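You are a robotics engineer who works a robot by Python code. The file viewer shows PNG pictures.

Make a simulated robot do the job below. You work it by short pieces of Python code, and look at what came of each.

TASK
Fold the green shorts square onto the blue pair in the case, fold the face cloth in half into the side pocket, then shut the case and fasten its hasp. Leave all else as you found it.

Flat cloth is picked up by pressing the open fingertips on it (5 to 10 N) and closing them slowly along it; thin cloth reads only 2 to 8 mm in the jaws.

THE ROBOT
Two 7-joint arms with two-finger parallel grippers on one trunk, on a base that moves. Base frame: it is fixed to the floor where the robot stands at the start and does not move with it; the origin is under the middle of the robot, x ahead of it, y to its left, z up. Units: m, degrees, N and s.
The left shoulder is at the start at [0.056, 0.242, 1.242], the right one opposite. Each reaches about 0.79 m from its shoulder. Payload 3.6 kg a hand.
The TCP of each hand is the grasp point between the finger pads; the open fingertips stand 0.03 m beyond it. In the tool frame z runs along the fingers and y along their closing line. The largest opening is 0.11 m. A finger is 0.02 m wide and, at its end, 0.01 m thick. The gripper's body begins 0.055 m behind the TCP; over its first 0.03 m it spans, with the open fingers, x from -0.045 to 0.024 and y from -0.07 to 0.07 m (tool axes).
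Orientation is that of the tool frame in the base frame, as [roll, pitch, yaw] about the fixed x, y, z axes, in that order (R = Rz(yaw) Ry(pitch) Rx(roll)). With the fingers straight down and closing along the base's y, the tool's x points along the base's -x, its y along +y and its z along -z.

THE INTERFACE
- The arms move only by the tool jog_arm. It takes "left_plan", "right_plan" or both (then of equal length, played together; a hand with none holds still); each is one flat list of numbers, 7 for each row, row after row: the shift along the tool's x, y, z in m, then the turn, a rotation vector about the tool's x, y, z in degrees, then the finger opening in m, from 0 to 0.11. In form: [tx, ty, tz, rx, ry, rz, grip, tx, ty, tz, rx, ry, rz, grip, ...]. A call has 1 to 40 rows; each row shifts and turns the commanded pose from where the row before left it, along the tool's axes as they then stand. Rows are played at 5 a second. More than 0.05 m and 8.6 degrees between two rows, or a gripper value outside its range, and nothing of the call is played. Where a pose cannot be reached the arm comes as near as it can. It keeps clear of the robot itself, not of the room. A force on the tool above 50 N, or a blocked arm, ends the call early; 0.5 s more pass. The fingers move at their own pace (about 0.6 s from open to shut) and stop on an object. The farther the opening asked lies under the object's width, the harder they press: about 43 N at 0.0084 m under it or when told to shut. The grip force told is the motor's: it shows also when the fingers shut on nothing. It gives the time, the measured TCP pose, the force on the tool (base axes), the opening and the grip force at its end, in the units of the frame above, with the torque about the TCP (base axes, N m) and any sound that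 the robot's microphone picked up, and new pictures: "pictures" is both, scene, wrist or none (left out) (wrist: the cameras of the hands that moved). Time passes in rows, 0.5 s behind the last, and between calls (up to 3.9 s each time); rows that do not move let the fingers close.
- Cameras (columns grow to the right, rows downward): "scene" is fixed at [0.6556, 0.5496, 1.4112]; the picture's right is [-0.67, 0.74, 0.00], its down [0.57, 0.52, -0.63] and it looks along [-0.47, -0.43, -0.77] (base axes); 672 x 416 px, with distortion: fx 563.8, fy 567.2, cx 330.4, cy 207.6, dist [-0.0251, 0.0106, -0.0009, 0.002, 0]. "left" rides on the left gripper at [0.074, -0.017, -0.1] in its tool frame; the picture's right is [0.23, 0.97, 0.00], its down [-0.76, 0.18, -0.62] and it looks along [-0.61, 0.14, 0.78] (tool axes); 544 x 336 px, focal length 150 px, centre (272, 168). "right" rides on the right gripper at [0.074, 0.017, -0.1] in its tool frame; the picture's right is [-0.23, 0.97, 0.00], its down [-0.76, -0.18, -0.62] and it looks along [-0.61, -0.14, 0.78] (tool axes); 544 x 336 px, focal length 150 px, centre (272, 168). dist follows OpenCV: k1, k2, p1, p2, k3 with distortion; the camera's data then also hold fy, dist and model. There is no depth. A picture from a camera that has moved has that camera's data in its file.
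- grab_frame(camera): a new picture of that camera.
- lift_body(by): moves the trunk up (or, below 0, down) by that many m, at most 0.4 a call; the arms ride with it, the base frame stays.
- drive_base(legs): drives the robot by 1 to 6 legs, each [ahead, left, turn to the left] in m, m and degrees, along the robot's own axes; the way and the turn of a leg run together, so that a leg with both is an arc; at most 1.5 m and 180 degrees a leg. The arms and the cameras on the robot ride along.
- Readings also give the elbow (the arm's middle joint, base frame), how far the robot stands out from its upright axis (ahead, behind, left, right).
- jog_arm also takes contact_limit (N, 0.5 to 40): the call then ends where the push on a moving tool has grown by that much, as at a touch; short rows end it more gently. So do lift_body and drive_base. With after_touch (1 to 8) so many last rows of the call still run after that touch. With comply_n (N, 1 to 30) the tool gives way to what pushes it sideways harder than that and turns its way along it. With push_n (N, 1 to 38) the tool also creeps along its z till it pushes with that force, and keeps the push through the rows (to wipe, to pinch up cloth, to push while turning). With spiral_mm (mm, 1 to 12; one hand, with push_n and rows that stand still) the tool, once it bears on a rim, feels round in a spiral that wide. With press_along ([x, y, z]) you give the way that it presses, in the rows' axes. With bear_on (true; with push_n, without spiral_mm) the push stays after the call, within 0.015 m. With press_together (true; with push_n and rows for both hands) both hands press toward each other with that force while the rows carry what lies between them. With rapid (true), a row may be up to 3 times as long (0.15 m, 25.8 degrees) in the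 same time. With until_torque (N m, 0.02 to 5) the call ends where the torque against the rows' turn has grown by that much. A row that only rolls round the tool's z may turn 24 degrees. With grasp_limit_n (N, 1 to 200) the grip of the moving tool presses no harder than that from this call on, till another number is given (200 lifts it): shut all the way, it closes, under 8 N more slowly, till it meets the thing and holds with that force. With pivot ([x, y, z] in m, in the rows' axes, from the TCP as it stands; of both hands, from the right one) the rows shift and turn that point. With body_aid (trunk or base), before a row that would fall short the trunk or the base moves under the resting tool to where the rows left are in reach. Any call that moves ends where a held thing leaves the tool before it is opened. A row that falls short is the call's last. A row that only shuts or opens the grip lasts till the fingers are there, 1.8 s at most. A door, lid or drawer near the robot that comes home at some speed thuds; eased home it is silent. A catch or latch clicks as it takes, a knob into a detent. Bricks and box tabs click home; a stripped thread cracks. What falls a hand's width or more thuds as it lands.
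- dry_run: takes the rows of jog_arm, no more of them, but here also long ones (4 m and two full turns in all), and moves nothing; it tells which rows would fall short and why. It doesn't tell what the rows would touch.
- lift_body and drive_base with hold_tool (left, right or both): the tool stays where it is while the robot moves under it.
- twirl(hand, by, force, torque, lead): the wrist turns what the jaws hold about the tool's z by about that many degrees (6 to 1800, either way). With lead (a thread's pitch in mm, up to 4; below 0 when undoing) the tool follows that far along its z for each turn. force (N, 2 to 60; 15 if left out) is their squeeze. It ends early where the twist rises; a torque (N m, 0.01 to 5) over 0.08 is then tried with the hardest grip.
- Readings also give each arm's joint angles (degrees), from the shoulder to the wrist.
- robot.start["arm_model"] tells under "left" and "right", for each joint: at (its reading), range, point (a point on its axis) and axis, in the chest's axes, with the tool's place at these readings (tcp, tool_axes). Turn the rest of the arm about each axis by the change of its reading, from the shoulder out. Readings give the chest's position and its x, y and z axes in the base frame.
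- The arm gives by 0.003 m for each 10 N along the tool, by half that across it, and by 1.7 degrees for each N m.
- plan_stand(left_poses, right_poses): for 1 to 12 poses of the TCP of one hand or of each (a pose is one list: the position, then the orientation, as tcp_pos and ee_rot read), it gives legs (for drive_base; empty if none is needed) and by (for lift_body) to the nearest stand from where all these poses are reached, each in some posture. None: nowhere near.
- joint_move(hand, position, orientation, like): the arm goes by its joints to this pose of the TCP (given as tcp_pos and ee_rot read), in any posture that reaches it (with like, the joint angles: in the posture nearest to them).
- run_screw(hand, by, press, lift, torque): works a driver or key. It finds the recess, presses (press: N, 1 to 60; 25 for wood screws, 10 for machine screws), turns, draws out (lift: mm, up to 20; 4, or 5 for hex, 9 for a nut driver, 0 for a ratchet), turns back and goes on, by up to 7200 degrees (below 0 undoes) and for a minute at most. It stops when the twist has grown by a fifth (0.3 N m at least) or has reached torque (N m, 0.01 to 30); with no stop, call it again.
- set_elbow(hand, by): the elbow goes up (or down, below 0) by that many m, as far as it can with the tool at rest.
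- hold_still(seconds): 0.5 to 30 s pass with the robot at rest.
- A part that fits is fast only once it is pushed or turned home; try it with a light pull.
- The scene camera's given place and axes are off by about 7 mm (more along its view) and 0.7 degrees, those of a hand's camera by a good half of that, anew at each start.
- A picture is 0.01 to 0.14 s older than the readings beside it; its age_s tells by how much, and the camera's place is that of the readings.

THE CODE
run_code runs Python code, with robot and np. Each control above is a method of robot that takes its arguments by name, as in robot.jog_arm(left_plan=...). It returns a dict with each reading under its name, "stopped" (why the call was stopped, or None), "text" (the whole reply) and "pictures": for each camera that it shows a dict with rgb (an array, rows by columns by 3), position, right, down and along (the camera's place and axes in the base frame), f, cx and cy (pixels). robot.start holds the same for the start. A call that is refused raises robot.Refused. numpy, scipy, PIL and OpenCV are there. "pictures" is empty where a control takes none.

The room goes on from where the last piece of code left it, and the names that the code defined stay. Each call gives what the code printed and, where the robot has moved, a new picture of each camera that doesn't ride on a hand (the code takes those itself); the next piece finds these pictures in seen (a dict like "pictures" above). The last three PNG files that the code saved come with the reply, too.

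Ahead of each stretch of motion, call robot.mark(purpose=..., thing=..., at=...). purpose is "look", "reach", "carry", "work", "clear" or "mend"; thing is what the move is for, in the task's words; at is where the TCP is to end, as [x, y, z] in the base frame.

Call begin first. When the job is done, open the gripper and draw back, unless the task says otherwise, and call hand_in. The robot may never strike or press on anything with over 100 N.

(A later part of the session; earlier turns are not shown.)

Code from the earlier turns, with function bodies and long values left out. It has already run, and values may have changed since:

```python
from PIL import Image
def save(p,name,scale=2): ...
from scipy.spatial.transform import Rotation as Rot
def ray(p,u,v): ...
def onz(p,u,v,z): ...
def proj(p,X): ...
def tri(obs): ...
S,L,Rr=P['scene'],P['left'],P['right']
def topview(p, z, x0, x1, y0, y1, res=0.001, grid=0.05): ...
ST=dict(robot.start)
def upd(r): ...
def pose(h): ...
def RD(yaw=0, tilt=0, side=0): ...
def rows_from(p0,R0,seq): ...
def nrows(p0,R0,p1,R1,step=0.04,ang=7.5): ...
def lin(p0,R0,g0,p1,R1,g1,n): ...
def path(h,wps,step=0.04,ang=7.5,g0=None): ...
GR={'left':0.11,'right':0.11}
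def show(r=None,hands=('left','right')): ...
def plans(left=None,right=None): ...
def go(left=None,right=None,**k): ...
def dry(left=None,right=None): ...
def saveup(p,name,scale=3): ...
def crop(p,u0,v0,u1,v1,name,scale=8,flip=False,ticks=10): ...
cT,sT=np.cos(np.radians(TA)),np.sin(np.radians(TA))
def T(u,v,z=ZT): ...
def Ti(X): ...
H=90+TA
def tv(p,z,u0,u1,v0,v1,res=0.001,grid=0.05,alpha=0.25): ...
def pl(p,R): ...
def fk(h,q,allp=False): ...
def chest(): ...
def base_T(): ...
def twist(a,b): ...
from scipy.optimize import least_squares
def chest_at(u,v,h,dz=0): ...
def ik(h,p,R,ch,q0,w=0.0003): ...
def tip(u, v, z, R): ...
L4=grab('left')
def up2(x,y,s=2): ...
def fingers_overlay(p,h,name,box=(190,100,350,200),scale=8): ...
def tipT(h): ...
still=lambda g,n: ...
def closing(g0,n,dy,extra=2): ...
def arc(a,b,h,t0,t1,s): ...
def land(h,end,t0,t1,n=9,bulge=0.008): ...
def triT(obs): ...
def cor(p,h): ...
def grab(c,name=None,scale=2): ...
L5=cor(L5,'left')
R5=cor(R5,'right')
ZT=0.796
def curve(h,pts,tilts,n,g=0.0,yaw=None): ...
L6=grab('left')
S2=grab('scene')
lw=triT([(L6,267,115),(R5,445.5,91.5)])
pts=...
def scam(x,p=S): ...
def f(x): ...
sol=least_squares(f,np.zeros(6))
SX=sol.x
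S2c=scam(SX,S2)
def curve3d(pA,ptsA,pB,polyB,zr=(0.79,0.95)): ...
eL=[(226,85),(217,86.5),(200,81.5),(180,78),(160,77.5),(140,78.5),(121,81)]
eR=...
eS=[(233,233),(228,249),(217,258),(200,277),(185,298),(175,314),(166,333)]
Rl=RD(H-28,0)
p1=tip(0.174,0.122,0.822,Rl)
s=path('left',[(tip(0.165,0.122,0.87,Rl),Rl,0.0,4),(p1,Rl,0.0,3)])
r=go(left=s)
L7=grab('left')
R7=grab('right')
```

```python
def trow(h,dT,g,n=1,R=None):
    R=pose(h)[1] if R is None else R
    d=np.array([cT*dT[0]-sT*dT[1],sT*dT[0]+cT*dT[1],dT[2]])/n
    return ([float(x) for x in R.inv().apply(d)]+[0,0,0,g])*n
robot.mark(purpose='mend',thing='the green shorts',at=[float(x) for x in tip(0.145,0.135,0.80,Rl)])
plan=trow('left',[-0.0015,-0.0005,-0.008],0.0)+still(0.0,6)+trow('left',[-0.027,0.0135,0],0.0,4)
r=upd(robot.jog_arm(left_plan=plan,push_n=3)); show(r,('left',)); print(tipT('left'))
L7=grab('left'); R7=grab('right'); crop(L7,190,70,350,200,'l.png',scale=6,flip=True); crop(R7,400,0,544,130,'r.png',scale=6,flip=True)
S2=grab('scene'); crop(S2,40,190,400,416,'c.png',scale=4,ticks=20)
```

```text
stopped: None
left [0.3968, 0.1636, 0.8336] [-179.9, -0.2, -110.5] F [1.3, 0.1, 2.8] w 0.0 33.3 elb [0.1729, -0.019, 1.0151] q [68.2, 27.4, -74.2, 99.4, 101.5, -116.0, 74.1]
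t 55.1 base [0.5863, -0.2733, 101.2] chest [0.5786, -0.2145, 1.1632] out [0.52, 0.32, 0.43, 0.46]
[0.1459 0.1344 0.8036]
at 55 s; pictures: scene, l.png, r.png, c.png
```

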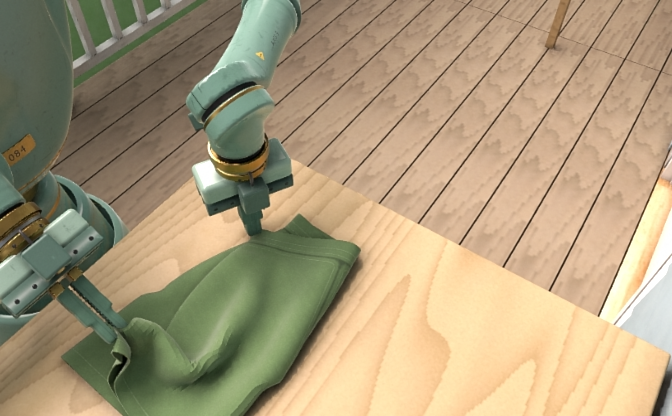

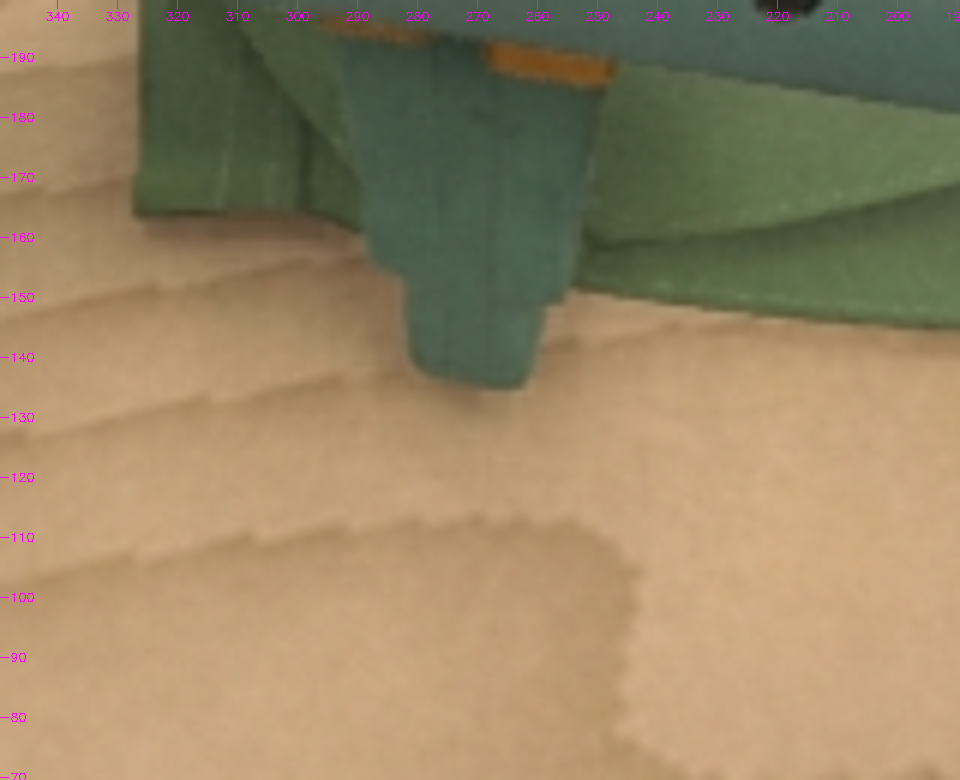

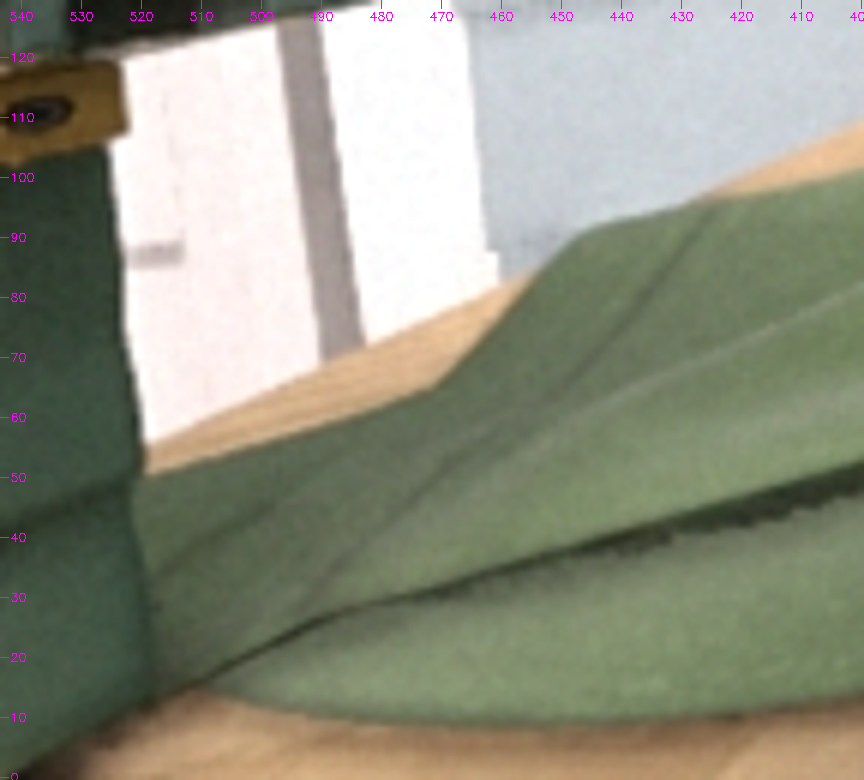

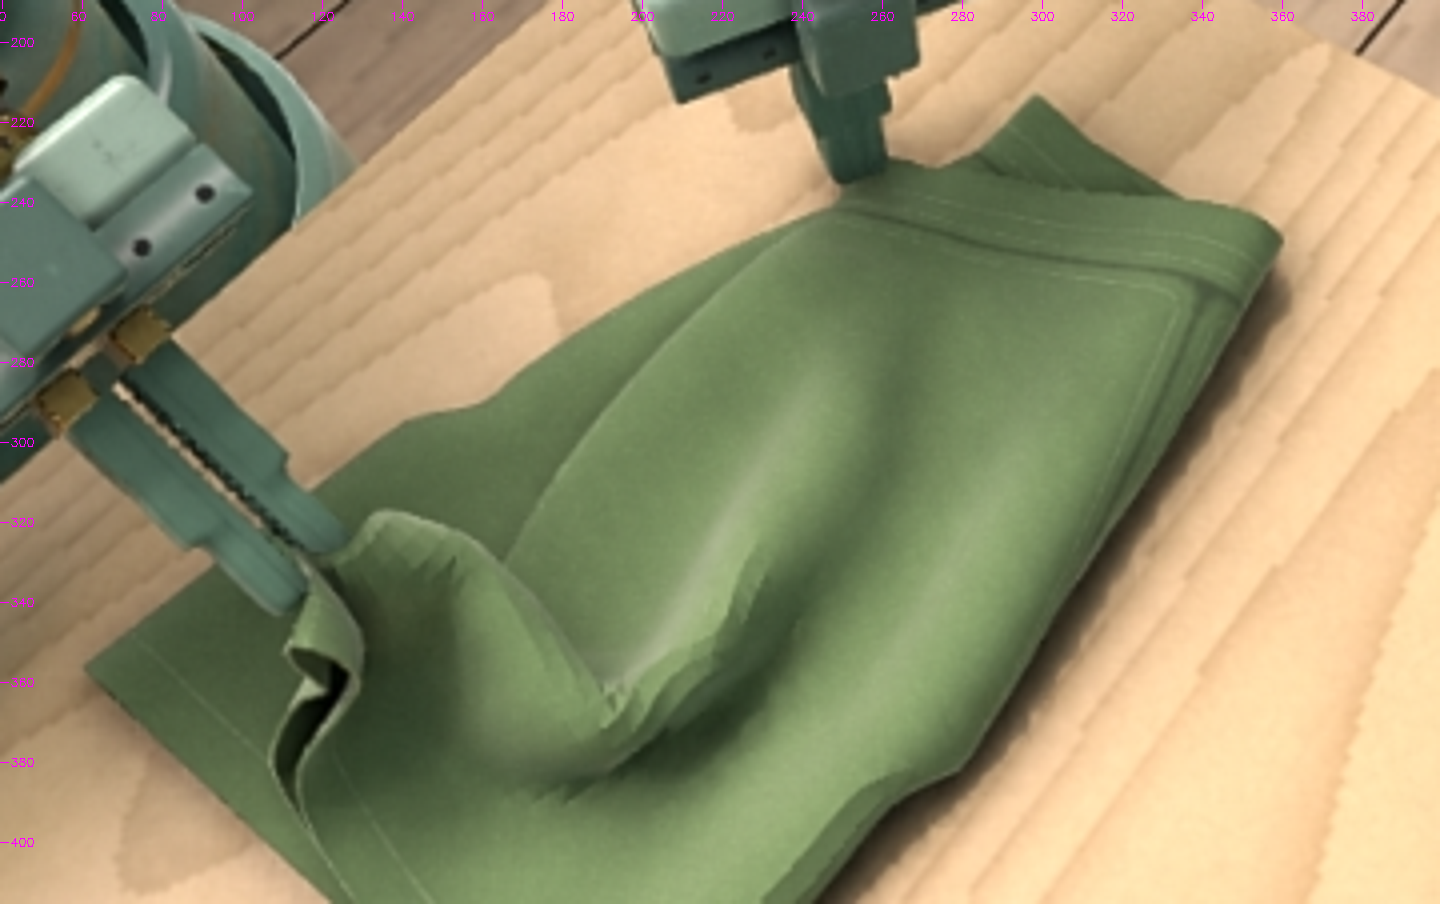

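```python
print('lower waist corner',Ti(onz(L7,327,164,0.806)), 'band seam',Ti(onz(L7,299,164,0.806)))
robot.mark(purpose='mend',thing='the green shorts',at=[float(x) for x in tip(0.092,0.153,0.80,Rl)])
plan=trow('left',[-0.028,0.015,0],0.0,4)+trow('left',[-0.026,0.004,0],0.0,4)
r=upd(robot.jog_arm(left_plan=plan,push_n=2.5,bear_on=True)); show(r,('left',)); print(tipT('left'))
L7=grab('left'); R7=grab('right'); saveup(L7,'l.png',2); saveup(R7,'r.png',2)
S2=grab('scene'); crop(S2,40,190,400,416,'c.png',scale=4,ticks=20)
```

```text
lower waist corner [0.0928 0.1721 0.806 ] band seam [0.1215 0.1644 0.806 ]
stopped: None
left [0.3403, 0.175, 0.8329] [180.0, -0.2, -110.5] F [0.8, 0.4, 1.4] w 0.0 33.4 elb [0.145, -0.038, 1.0209] q [67.5, 33.6, -71.2, 97.6, 101.5, -114.1, 64.9]
t 57.2 base [0.5863, -0.2733, 101.2] chest [0.5785, -0.2143, 1.1632] out [0.55, 0.32, 0.46, 0.46]
[0.0913 0.1532 0.8029]
at 57 s; pictures: scene, l.png, r.png, c.png
```

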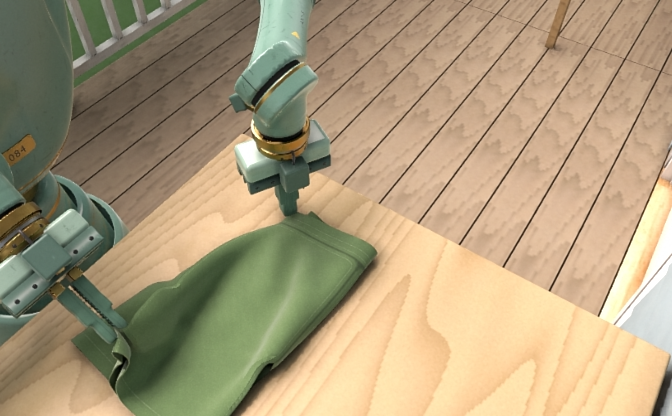

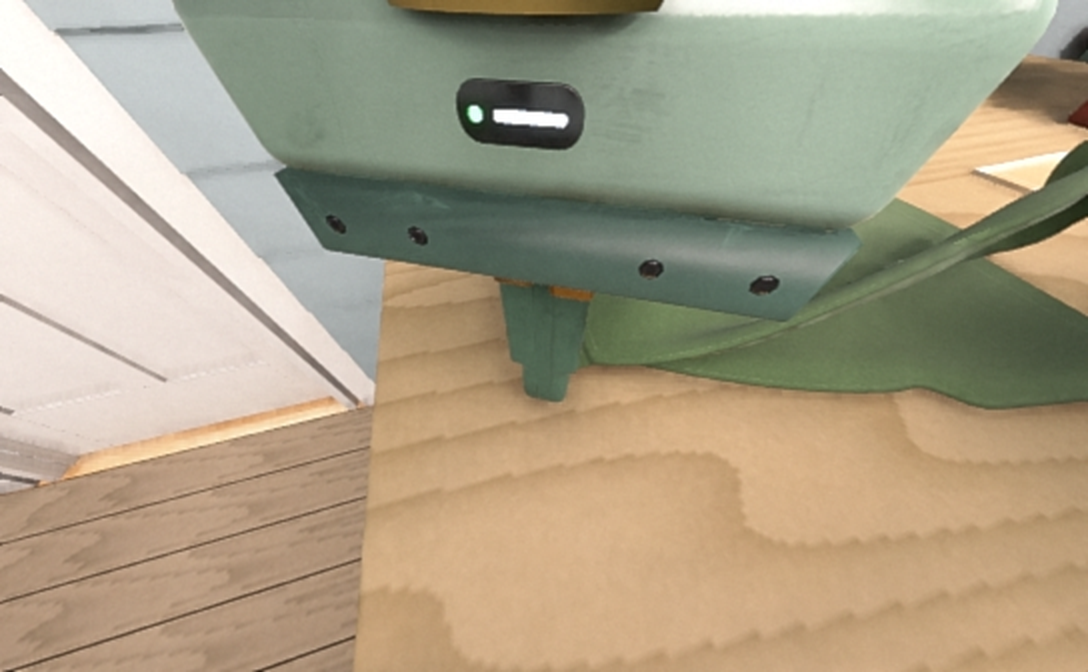

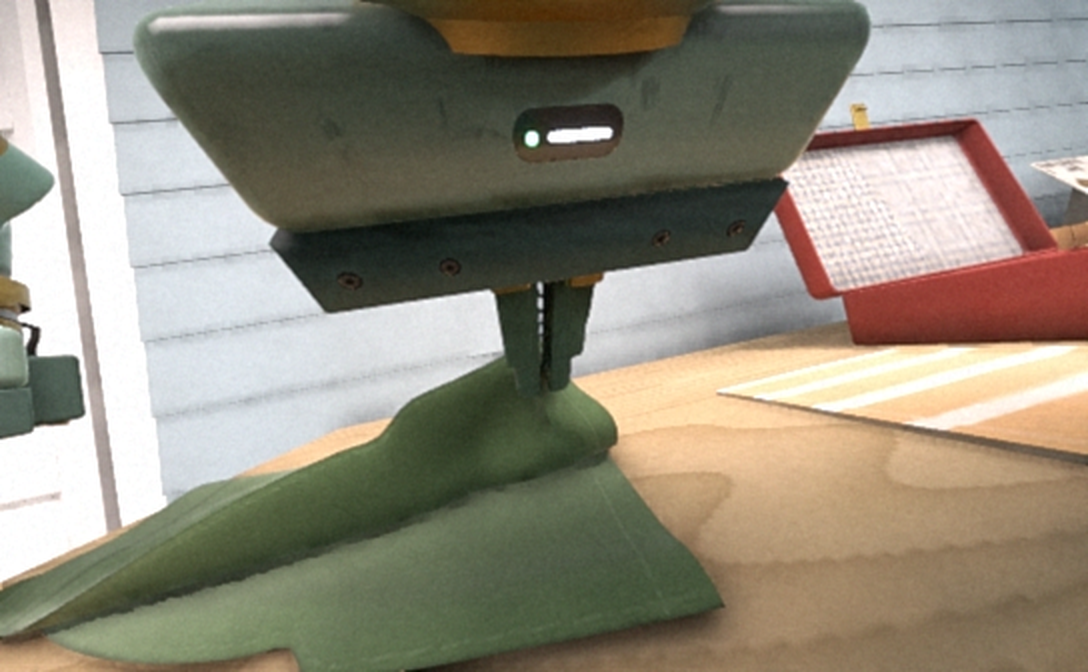

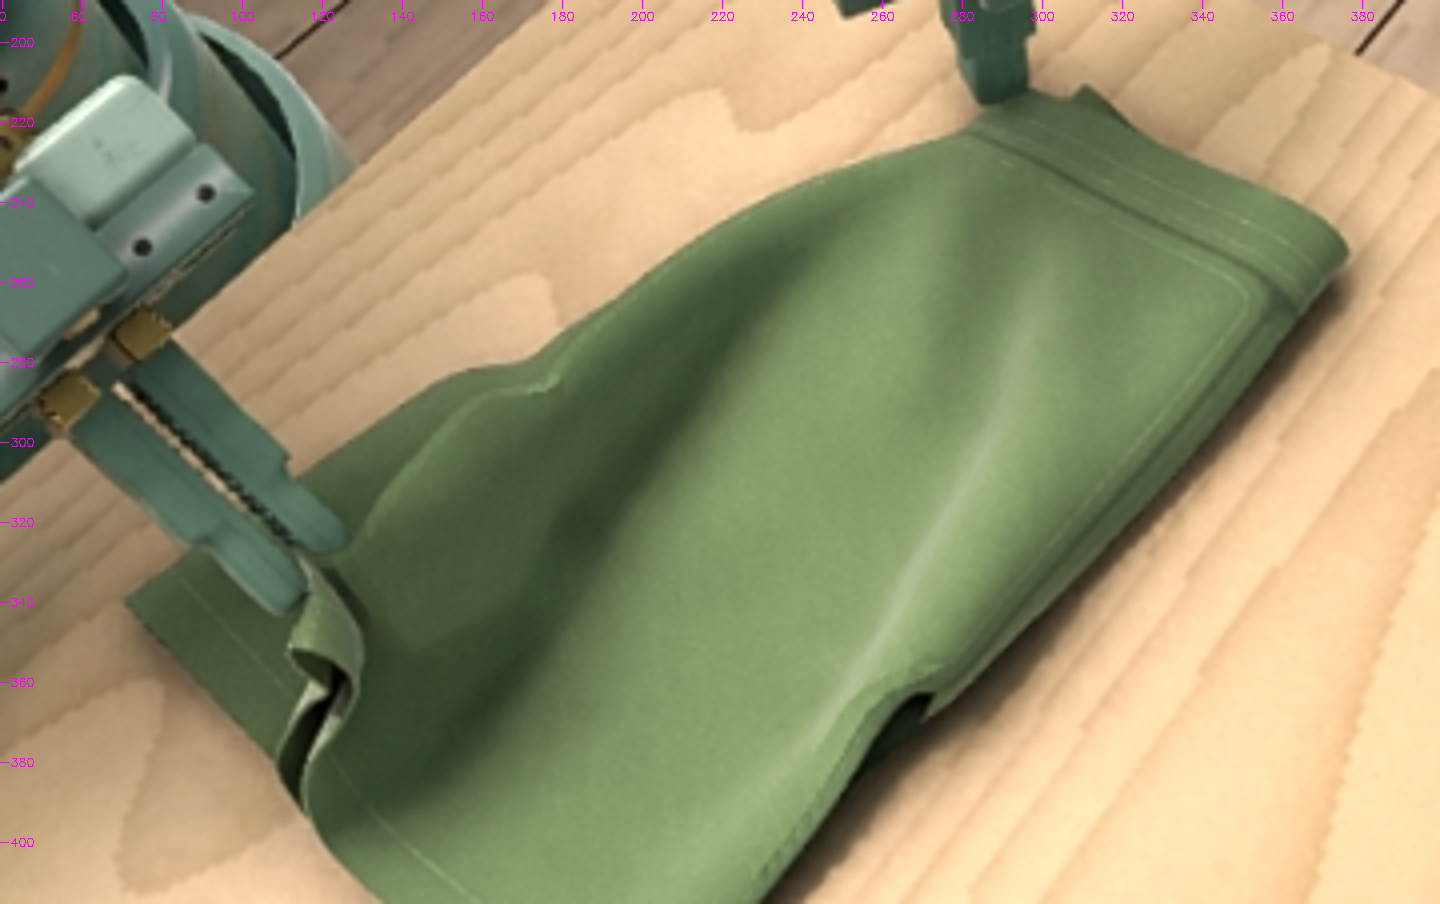

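```python
ZT=0.799
S2c=scam(SX,S2)
c1=Ti(onz(R7,*up2(724,605),0.804)); c2=Ti(onz(S2c,70.5,340,0.804)); print(c1,c2)
print('lower waist',Ti(onz(S2c,311,211,0.806)))
Image.fromarray(np.hstack([tv(p,0.808,0.0,0.5,0.0,0.35,0.0007) for p in (S2c,R7)])).save('top.png')
```

```text
[0.4001 0.0724 0.804 ] [0.4011 0.0692 0.804 ]
lower waist [0.0838 0.1831 0.806 ]
at 57 s; pictures: top.png
```

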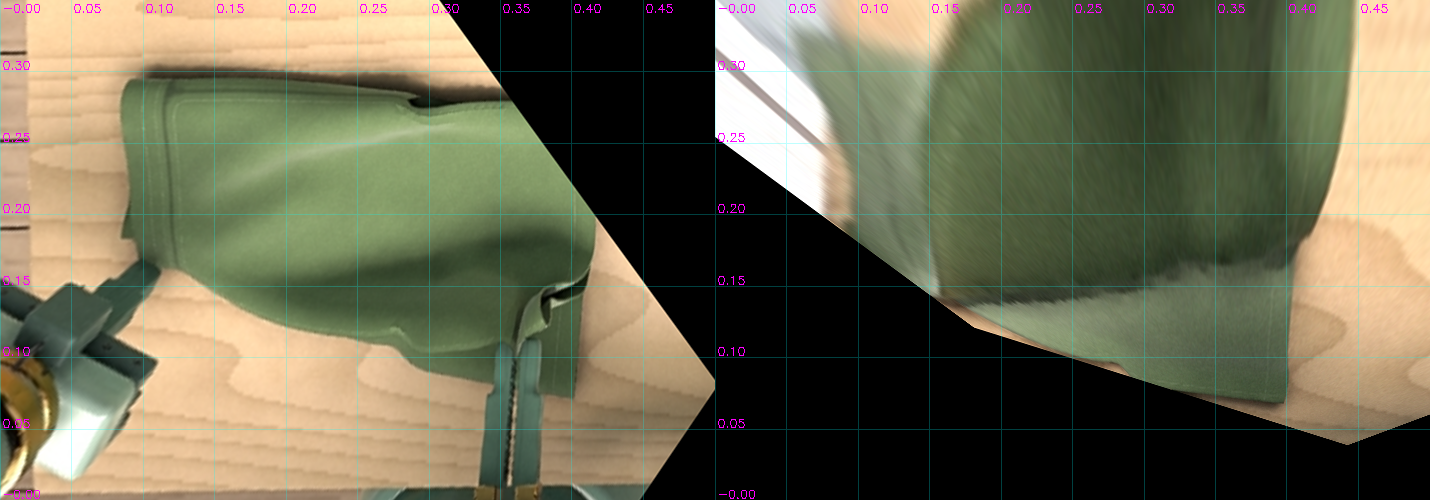

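```python
s=curve('right',[[0.372,0.125,ZT+0.048],[0.372,0.103,ZT+0.03]],[54,57,60],5)
d=dry(right=s)
robot.mark(purpose='mend',thing='the green shorts',at=[float(x) for x in s[-1][0]])
if 'every row' in d['text']:
    r=go(right=s); show(r); print(tipT('right'))
    L7=grab('left'); R7=grab('right'); saveup(L7,'l.png',2); saveup(R7,'r.png',2)
    S2=grab('scene'); crop(S2,40,190,400,416,'c.png',scale=4,ticks=20)
```

```text
every row is in reach
stopped: None
left [0.3404, 0.1755, 0.8327] [180.0, -0.2, -110.5] F [0.5, 0.4, 2.5] w 0.0 32.6 elb [0.145, -0.038, 1.0209] q [67.5, 33.4, -71.2, 97.4, 101.4, -114.1, 64.8]
right [0.6279, 0.1367, 0.8441] [-179.9, 59.7, -82.4] F [-0.2, -0.4, 0.5] w 0.0038 11.2 elb [0.93, 0.0451, 0.9442] q [48.0, 34.7, -93.8, 131.7, 20.5, -125.7, 136.1]
t 58.8 base [0.5863, -0.2733, 101.2] chest [0.5783, -0.2144, 1.1634] out [0.55, 0.32, 0.46, 0.46]
[0.3714 0.1032 0.829 ]
at 59 s; pictures: scene, l.png, r.png, c.png
```

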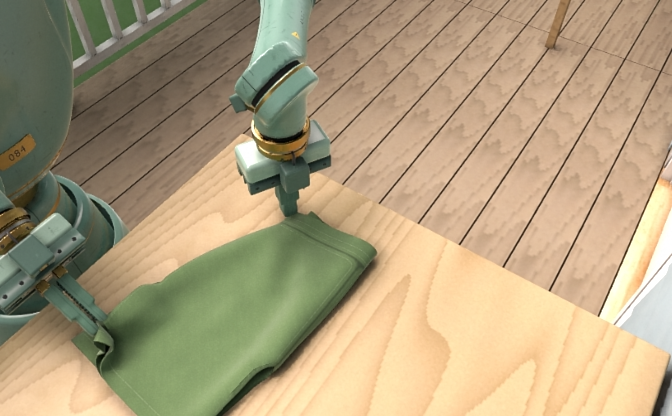

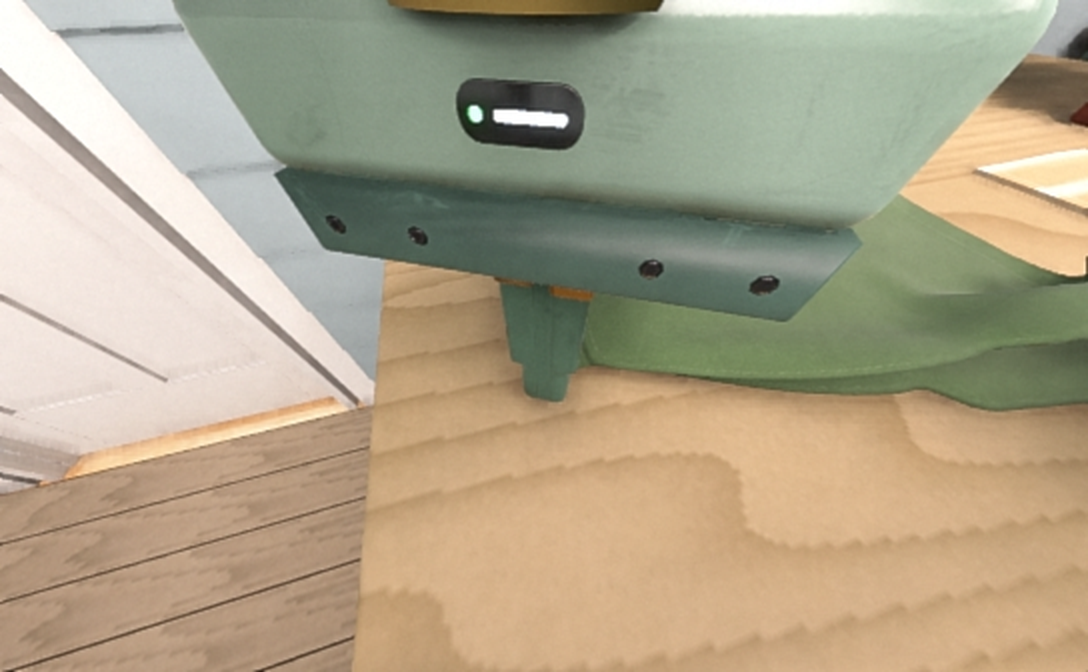

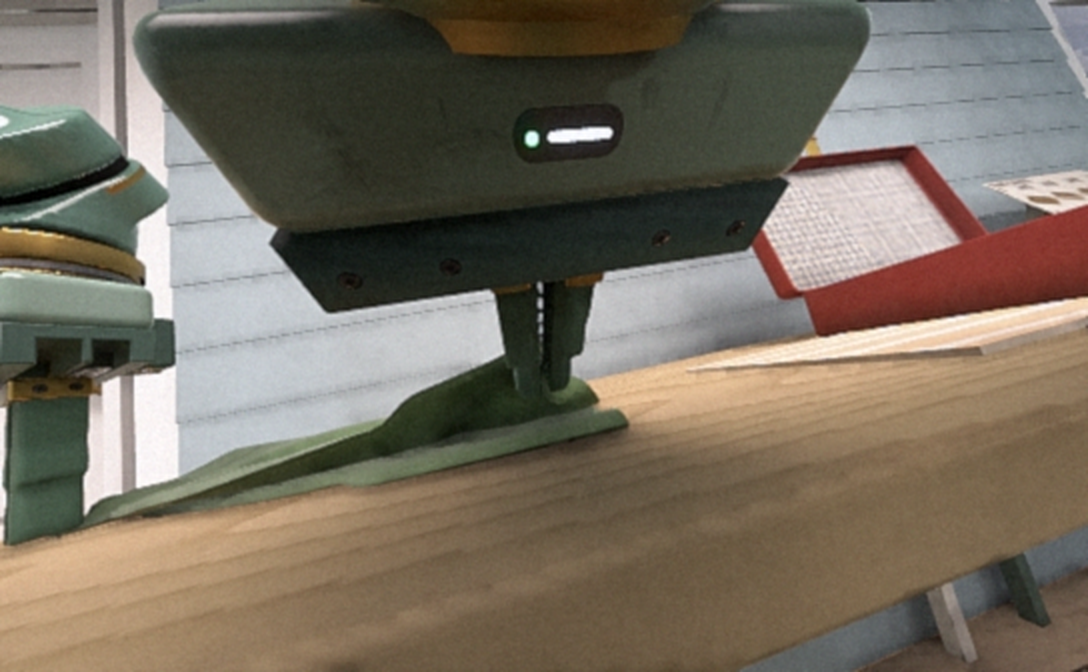

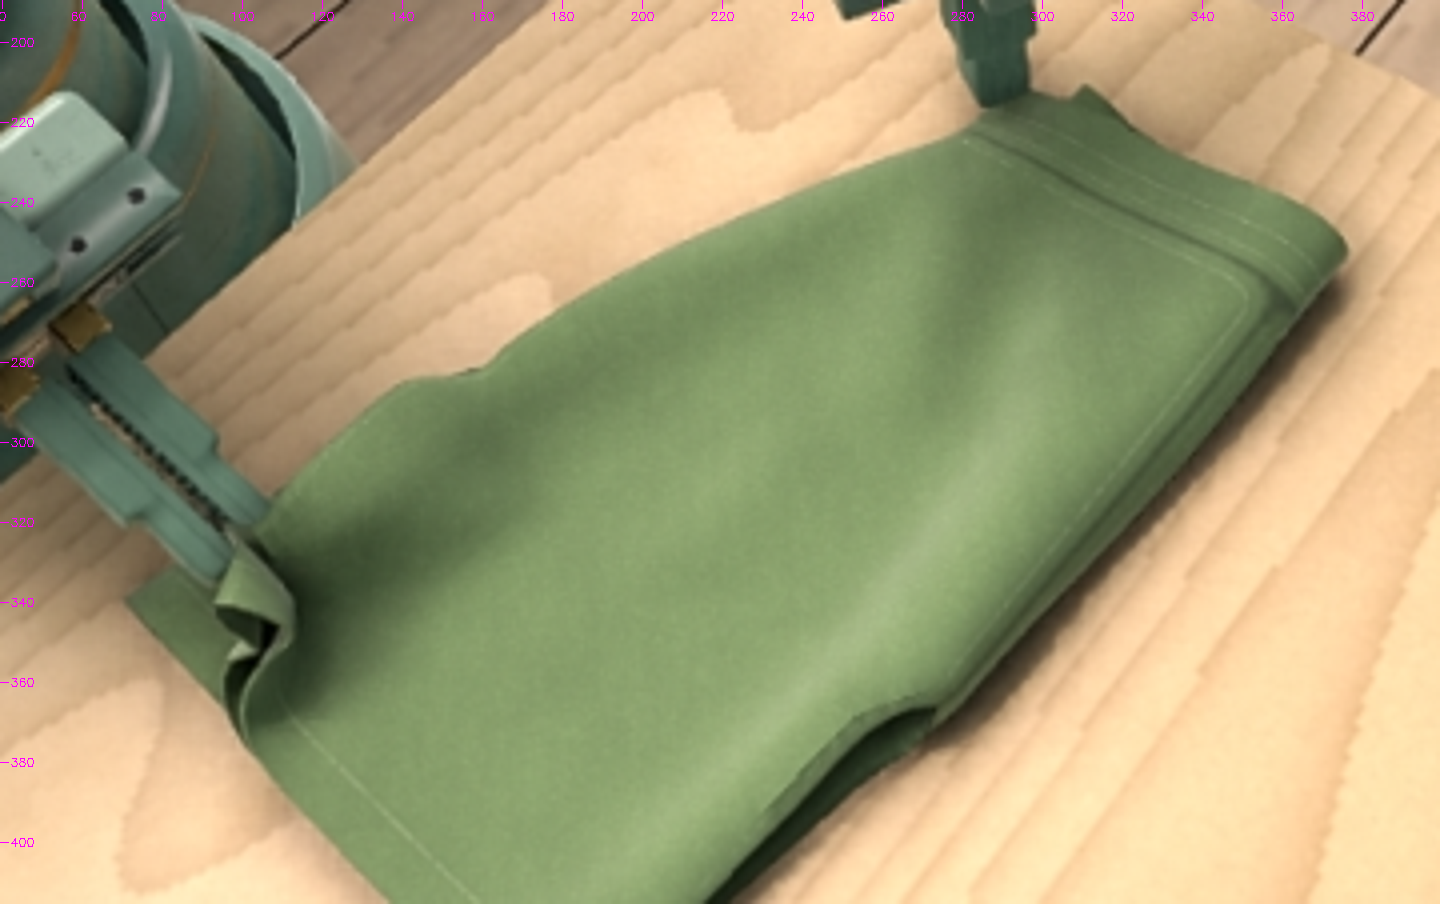

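```python
R60=RD(H,60)
r1=tip(0.377,0.103,ZT+0.03,R60); r2=tip(0.378,0.052,ZT+0.058,RD(H,42)); r3=tip(0.33,0.11,ZT+0.19,RD(H,5))
l1=tip(0.091,0.153,ZT+0.04,Rl); l3=tip(0.02,0.12,ZT+0.19,RD(H,0))
sr=path('right',[(r1,R60,0.035,3),(r2,RD(H,42),0.045,3),(r3,RD(H,5),0.11,6)],g0=0.008)
p0=pose('left')
sl=[(p0[0],p0[1],0.0)]*3+path('left',[(l1,Rl,0.0,3),(l3,RD(H,0),0.06,6)])
d=dry(left=sl,right=sr)
if 'every row' in d['text']:
    robot.mark(purpose='clear',thing='the green shorts',at=[float(x) for x in r3])
    r=go(left=sl,right=sr); show(r)
    L8=grab('left'); R8=grab('right'); saveup(R8,'r.png',2)
    S2=grab('scene'); S2c=scam(SX,S2)
    Image.fromarray(np.hstack([tv(p,0.81,0.0,0.5,0.0,0.35,0.001) for p in (L8,R8,S2c)])).save('top.png')
    Image.fromarray(np.hstack([tv(p,0.815,0.75,1.35,0.0,0.45,0.0008) for p in (R5,R8)])).save('top2.png')
```

```text
right hand would fall short: row 6, 9, 10, 11, 12 (row 6: the arm would meet the robot's body; short by 0.019 m and 6.0 degrees; another posture of the arm reaches the last pose; with body_aid the robot looks for a place from which the rows are in reach)
at 59 s; pictures: scene
```

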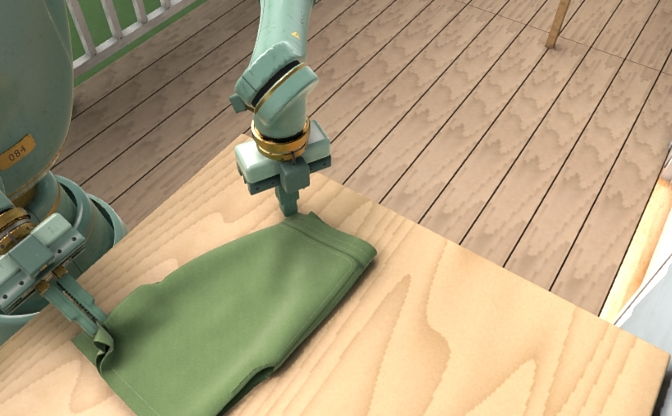

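```python
ok=False
for r2v,t2,r3 in [(0.062,38,tip(0.37,0.12,ZT+0.17,RD(H,3))),(0.07,35,tip(0.40,0.13,ZT+0.17,RD(H,3)))]:
    r2=tip(0.380,r2v,ZT+0.05,RD(H,t2))
    sr=path('right',[(r1,R60,0.035,3),(r2,RD(H,t2),0.045,4),(r3,RD(H,3),0.11,5)],g0=0.008)
    d=dry(left=sl,right=sr)
    if 'every row' in d['text']: ok=True;break
if ok:
    robot.mark(purpose='clear',thing='the green shorts',at=[float(x) for x in r3])
    r=go(left=sl,right=sr); show(r)
    L8=grab('left'); R8=grab('right'); saveup(R8,'r.png',2)
    S2=grab('scene'); S2c=scam(SX,S2)
    Image.fromarray(np.hstack([tv(p,0.81,0.0,0.5,0.0,0.35,0.001) for p in (L8,R8,S2c)])).save('top.png')
    Image.fromarray(np.hstack([tv(p,0.815,0.75,1.35,0.0,0.45,0.0008) for p in (R5,R8)])).save('top2.png')
```

```text
every row is in reach
stopped: None
left [0.274, 0.1321, 1.0187] [179.9, 0.4, -82.3] F [-0.1, 0.1, -0.3] w 0.0595 0.0 elb [0.0751, -0.0719, 1.1532] q [96.1, 51.0, -76.2, 112.9, 136.0, -125.7, 102.5]
right [0.6217, 0.1775, 0.9996] [179.9, 3.0, -82.3] F [0.2, -0.4, 0.1] w 0.1099 0.0 elb [0.8979, 0.147, 1.1011] q [85.3, 31.9, -67.5, 115.8, 134.5, -138.2, 135.7]
t 61.7 base [0.5863, -0.2733, 101.2] chest [0.5784, -0.2143, 1.1633] out [0.52, 0.32, 0.54, 0.45]
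at 62 s; pictures: scene, r.png, top.png, top2.png
```

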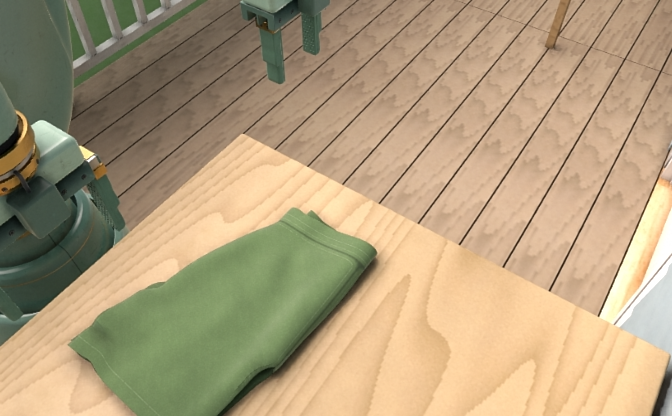

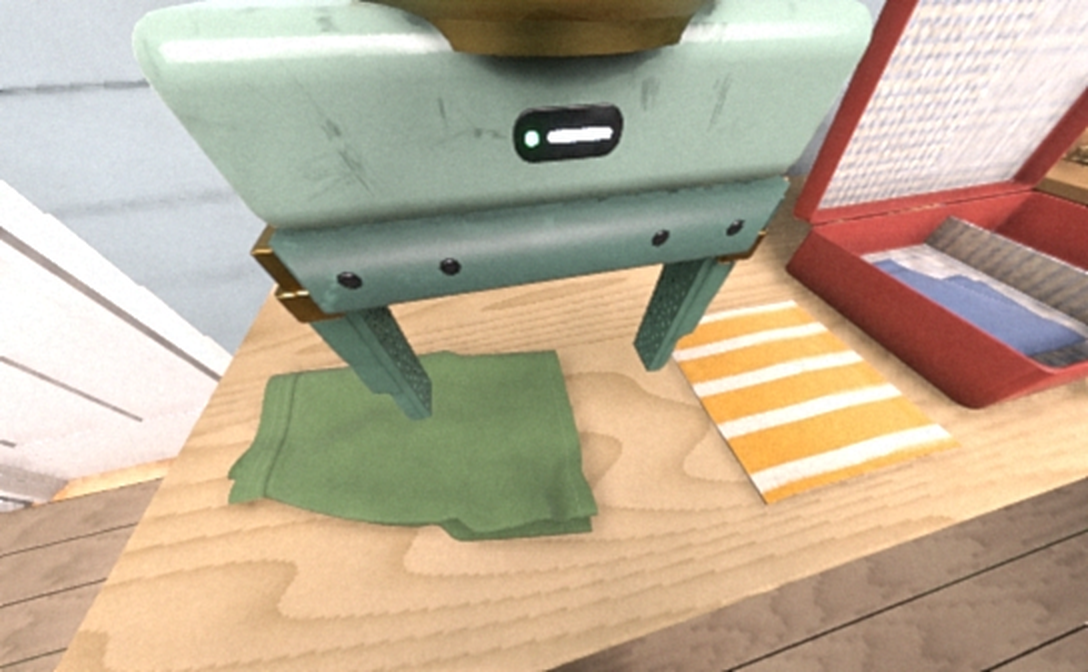

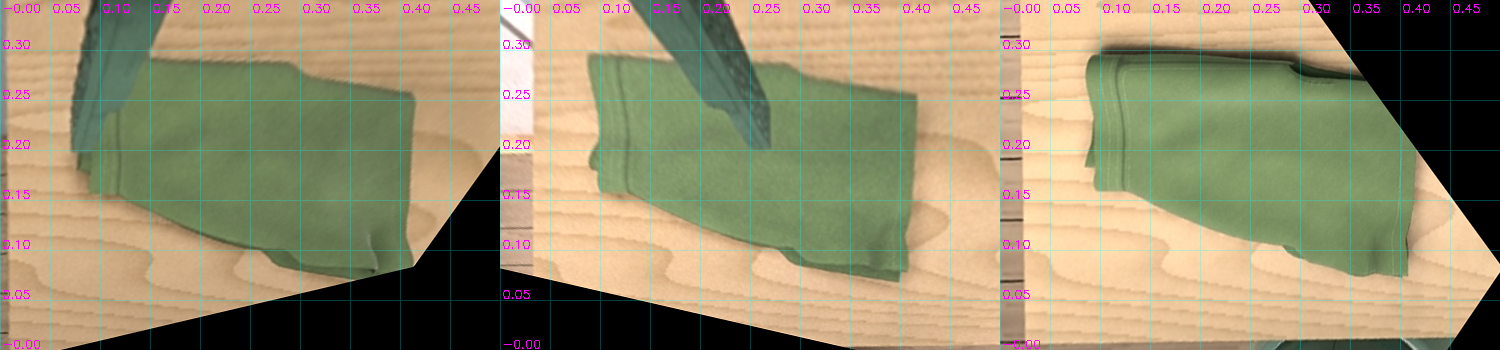

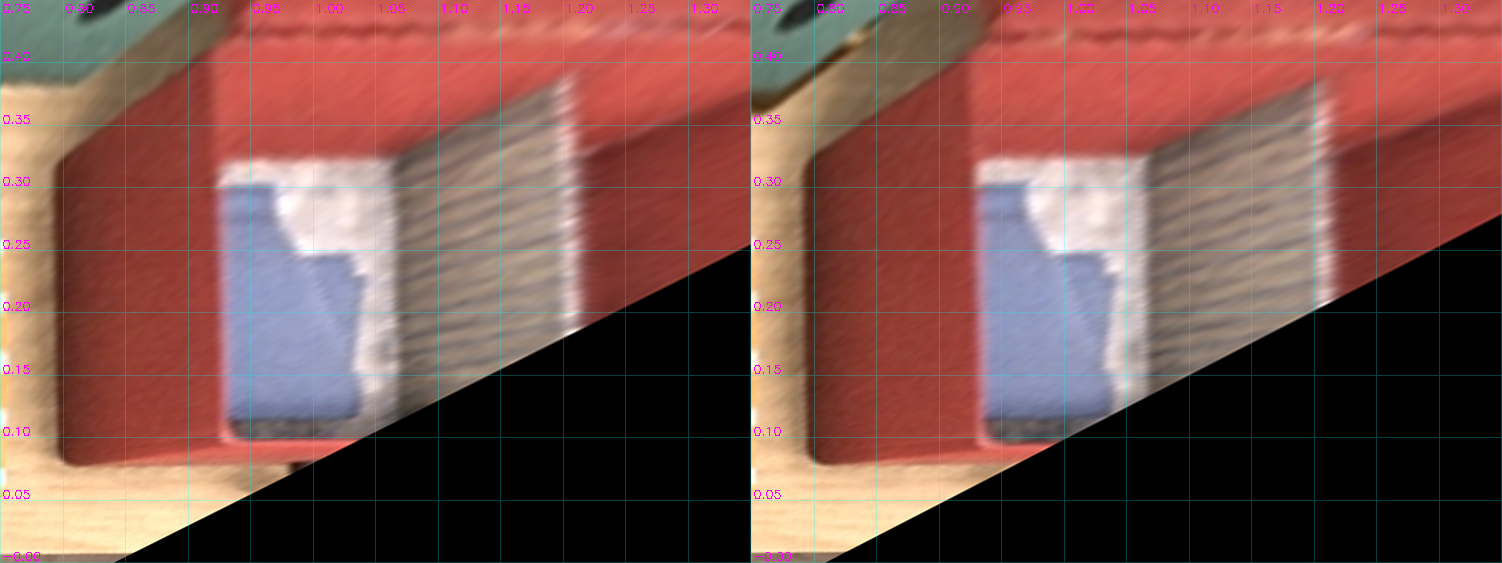

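```python
Rn=RD(H-2.5,25); Rf=RD(H-2.5,-3)
pn=tip(0.246,0.139,ZT+0.030,Rn); pf=tip(0.251,0.259,ZT+0.028,Rf)
sl=path('left',[(tip(0.17,0.135,ZT+0.10,RD(H-2.5,18)),RD(H-2.5,18),0.08,5),(pn,Rn,0.08,5)])
sr=path('right',[(tip(0.29,0.245,ZT+0.10,Rf),Rf,0.08,5),(pf,Rf,0.08,5)])
d=dry(left=sl,right=sr)
if 'every row' in d['text']:
    robot.mark(purpose='reach',thing='the green shorts',at=[float(x) for x in pf])
    r=go(left=sl,right=sr); show(r); print(tipT('left'),tipT('right'))
    L8=grab('left'); R8=grab('right'); saveup(R8,'r.png',2); saveup(L8,'l.png',2)
```

```text
every row is in reach
stopped: None
left [0.4977, 0.1675, 0.8562] [-180.0, 24.8, -85.0] F [-0.3, 0.2, 0.0] w 0.0805 0.1 elb [0.2251, 0.0139, 1.0199] q [72.1, 16.5, -86.6, 109.9, 75.5, -112.4, 120.7]
right [0.4845, 0.3029, 0.8574] [-180.0, -2.9, -85.0] F [0.0, -0.1, 0.2] w 0.0798 0.1 elb [0.7, 0.1189, 1.0439] q [74.4, -6.2, -56.2, 44.9, 89.2, -119.1, 88.2]
t 64.1 base [0.5863, -0.2733, 101.2] chest [0.5785, -0.2146, 1.1641] out [0.65, 0.32, 0.35, 0.3]
[0.247  0.1376 0.829 ] [0.2512 0.2595 0.8274]
at 64 s; pictures: scene, r.png, l.png
```

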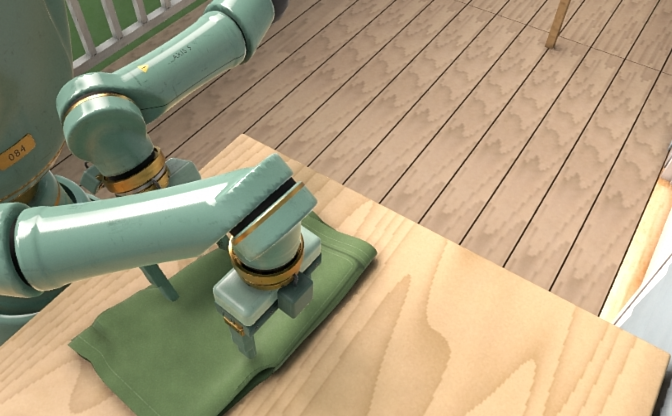

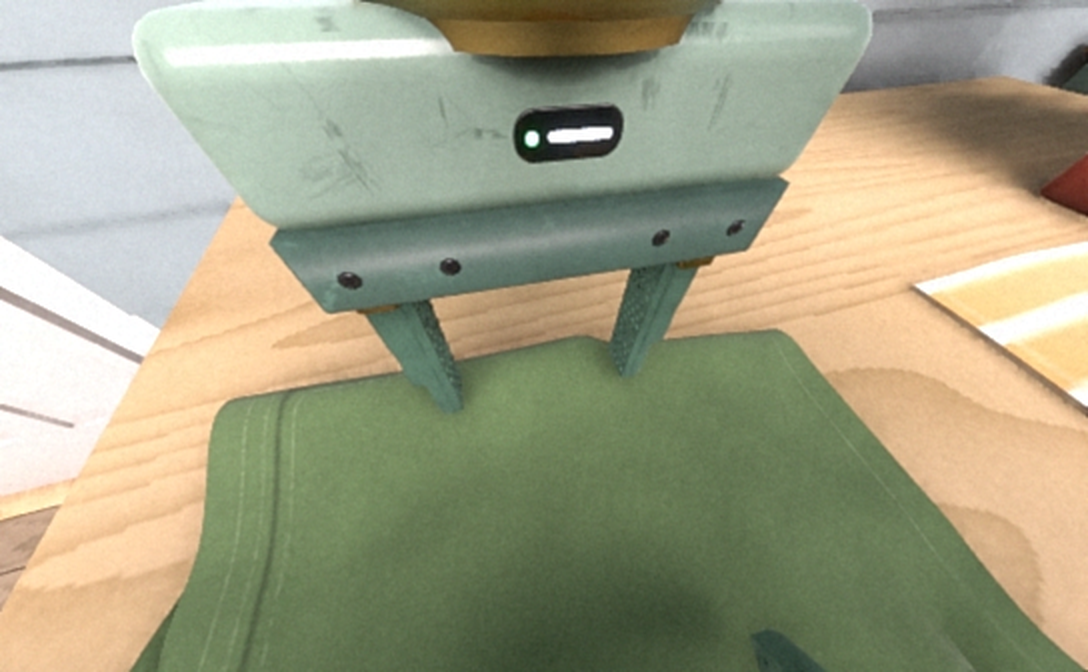

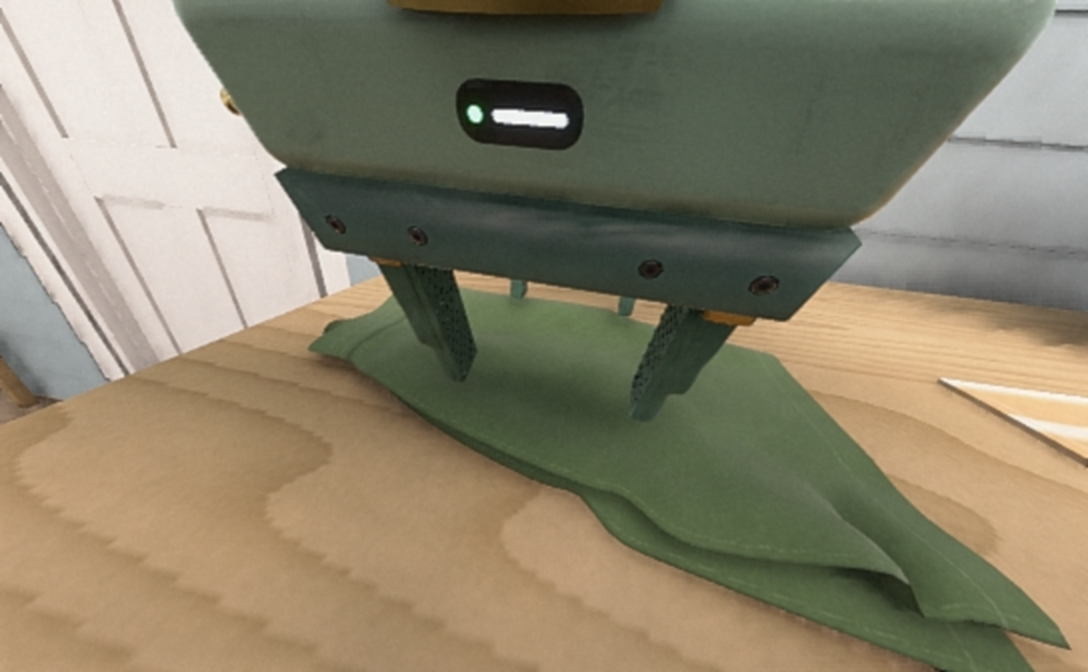

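```python
robot.mark(purpose='work',thing='the green shorts',at=[float(x) for x in pf-[0,0,0.02]])
lp=trow('left',[0,-0.001,-0.012],0.08,2)+still(0.08,7)
rp=trow('right',[0,0,-0.012],0.08,2)+still(0.08,7)
r=upd(robot.jog_arm(left_plan=lp,right_plan=rp,push_n=8)); show(r); print(tipT('left'),tipT('right'))
if min(ST['left_wrist_force'][2],ST['right_wrist_force'][2])>5:
    def closing2(g0,n):
        out=[]
        for i in range(1,n+1): out+=[0,0.0003*(-1)**i,0,0,0,0,max(0.0,g0*(1-i/n))]
        return out+still(0.0,1)
    r=upd(robot.jog_arm(left_plan=closing2(0.08,12),right_plan=closing2(0.08,12),push_n=8)); show(r); print(tipT('left'),tipT('right'))
    GR.update(left=0.0,right=0.0)
L8=grab('left'); R8=grab('right'); saveup(R8,'r.png',2); saveup(L8,'l.png',2)
S2=grab('scene'); crop(S2,40,190,400,416,'c.png',scale=4,ticks=20)
```

```text
stopped: None
left [0.4971, 0.1702, 0.8351] [-179.6, 24.9, -84.9] F [-0.1, -1.4, 6.1] w 0.0805 0.0 elb [0.2259, 0.007, 1.0091] q [69.7, 16.6, -87.3, 107.4, 70.8, -108.3, 117.5]
right [0.4848, 0.3021, 0.8321] [-179.8, -2.6, -84.9] F [0.6, -0.5, 8.7] w 0.0798 0.2 elb [0.6949, 0.1141, 1.0379] q [73.0, -7.3, -57.1, 41.1, 85.2, -113.6, 83.6]
t 66.0 base [0.5863, -0.2733, 101.2] chest [0.5787, -0.2158, 1.1641] out [0.65, 0.32, 0.35, 0.3]
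[0.2469 0.1404 0.8079] [0.2515 0.2588 0.8021]
stopped: None
left [0.498, 0.1716, 0.8354] [-179.6, 24.9, -85.2] F [2.2, 0.8, 8.5] w 0.0084 13.2 elb [0.2261, 0.007, 1.008] q [69.7, 16.5, -87.2, 107.0, 70.7, -108.0, 116.9]
right [0.4853, 0.3017, 0.8323] [180.0, -2.4, -85.0] F [1.7, -1.9, 9.6] w 0.0088 15.3 elb [0.697, 0.114, 1.036] q [72.7, -6.9, -57.0, 42.1, 85.1, -113.7, 84.0]
t 74.2 base [0.5863, -0.2733, 101.2] chest [0.5791, -0.216, 1.1641] out [0.65, 0.32, 0.35, 0.3]
[0.2481 0.1416 0.8082] [0.2518 0.2584 0.8023]
at 74 s; pictures: scene, r.png, l.png, c.png
```

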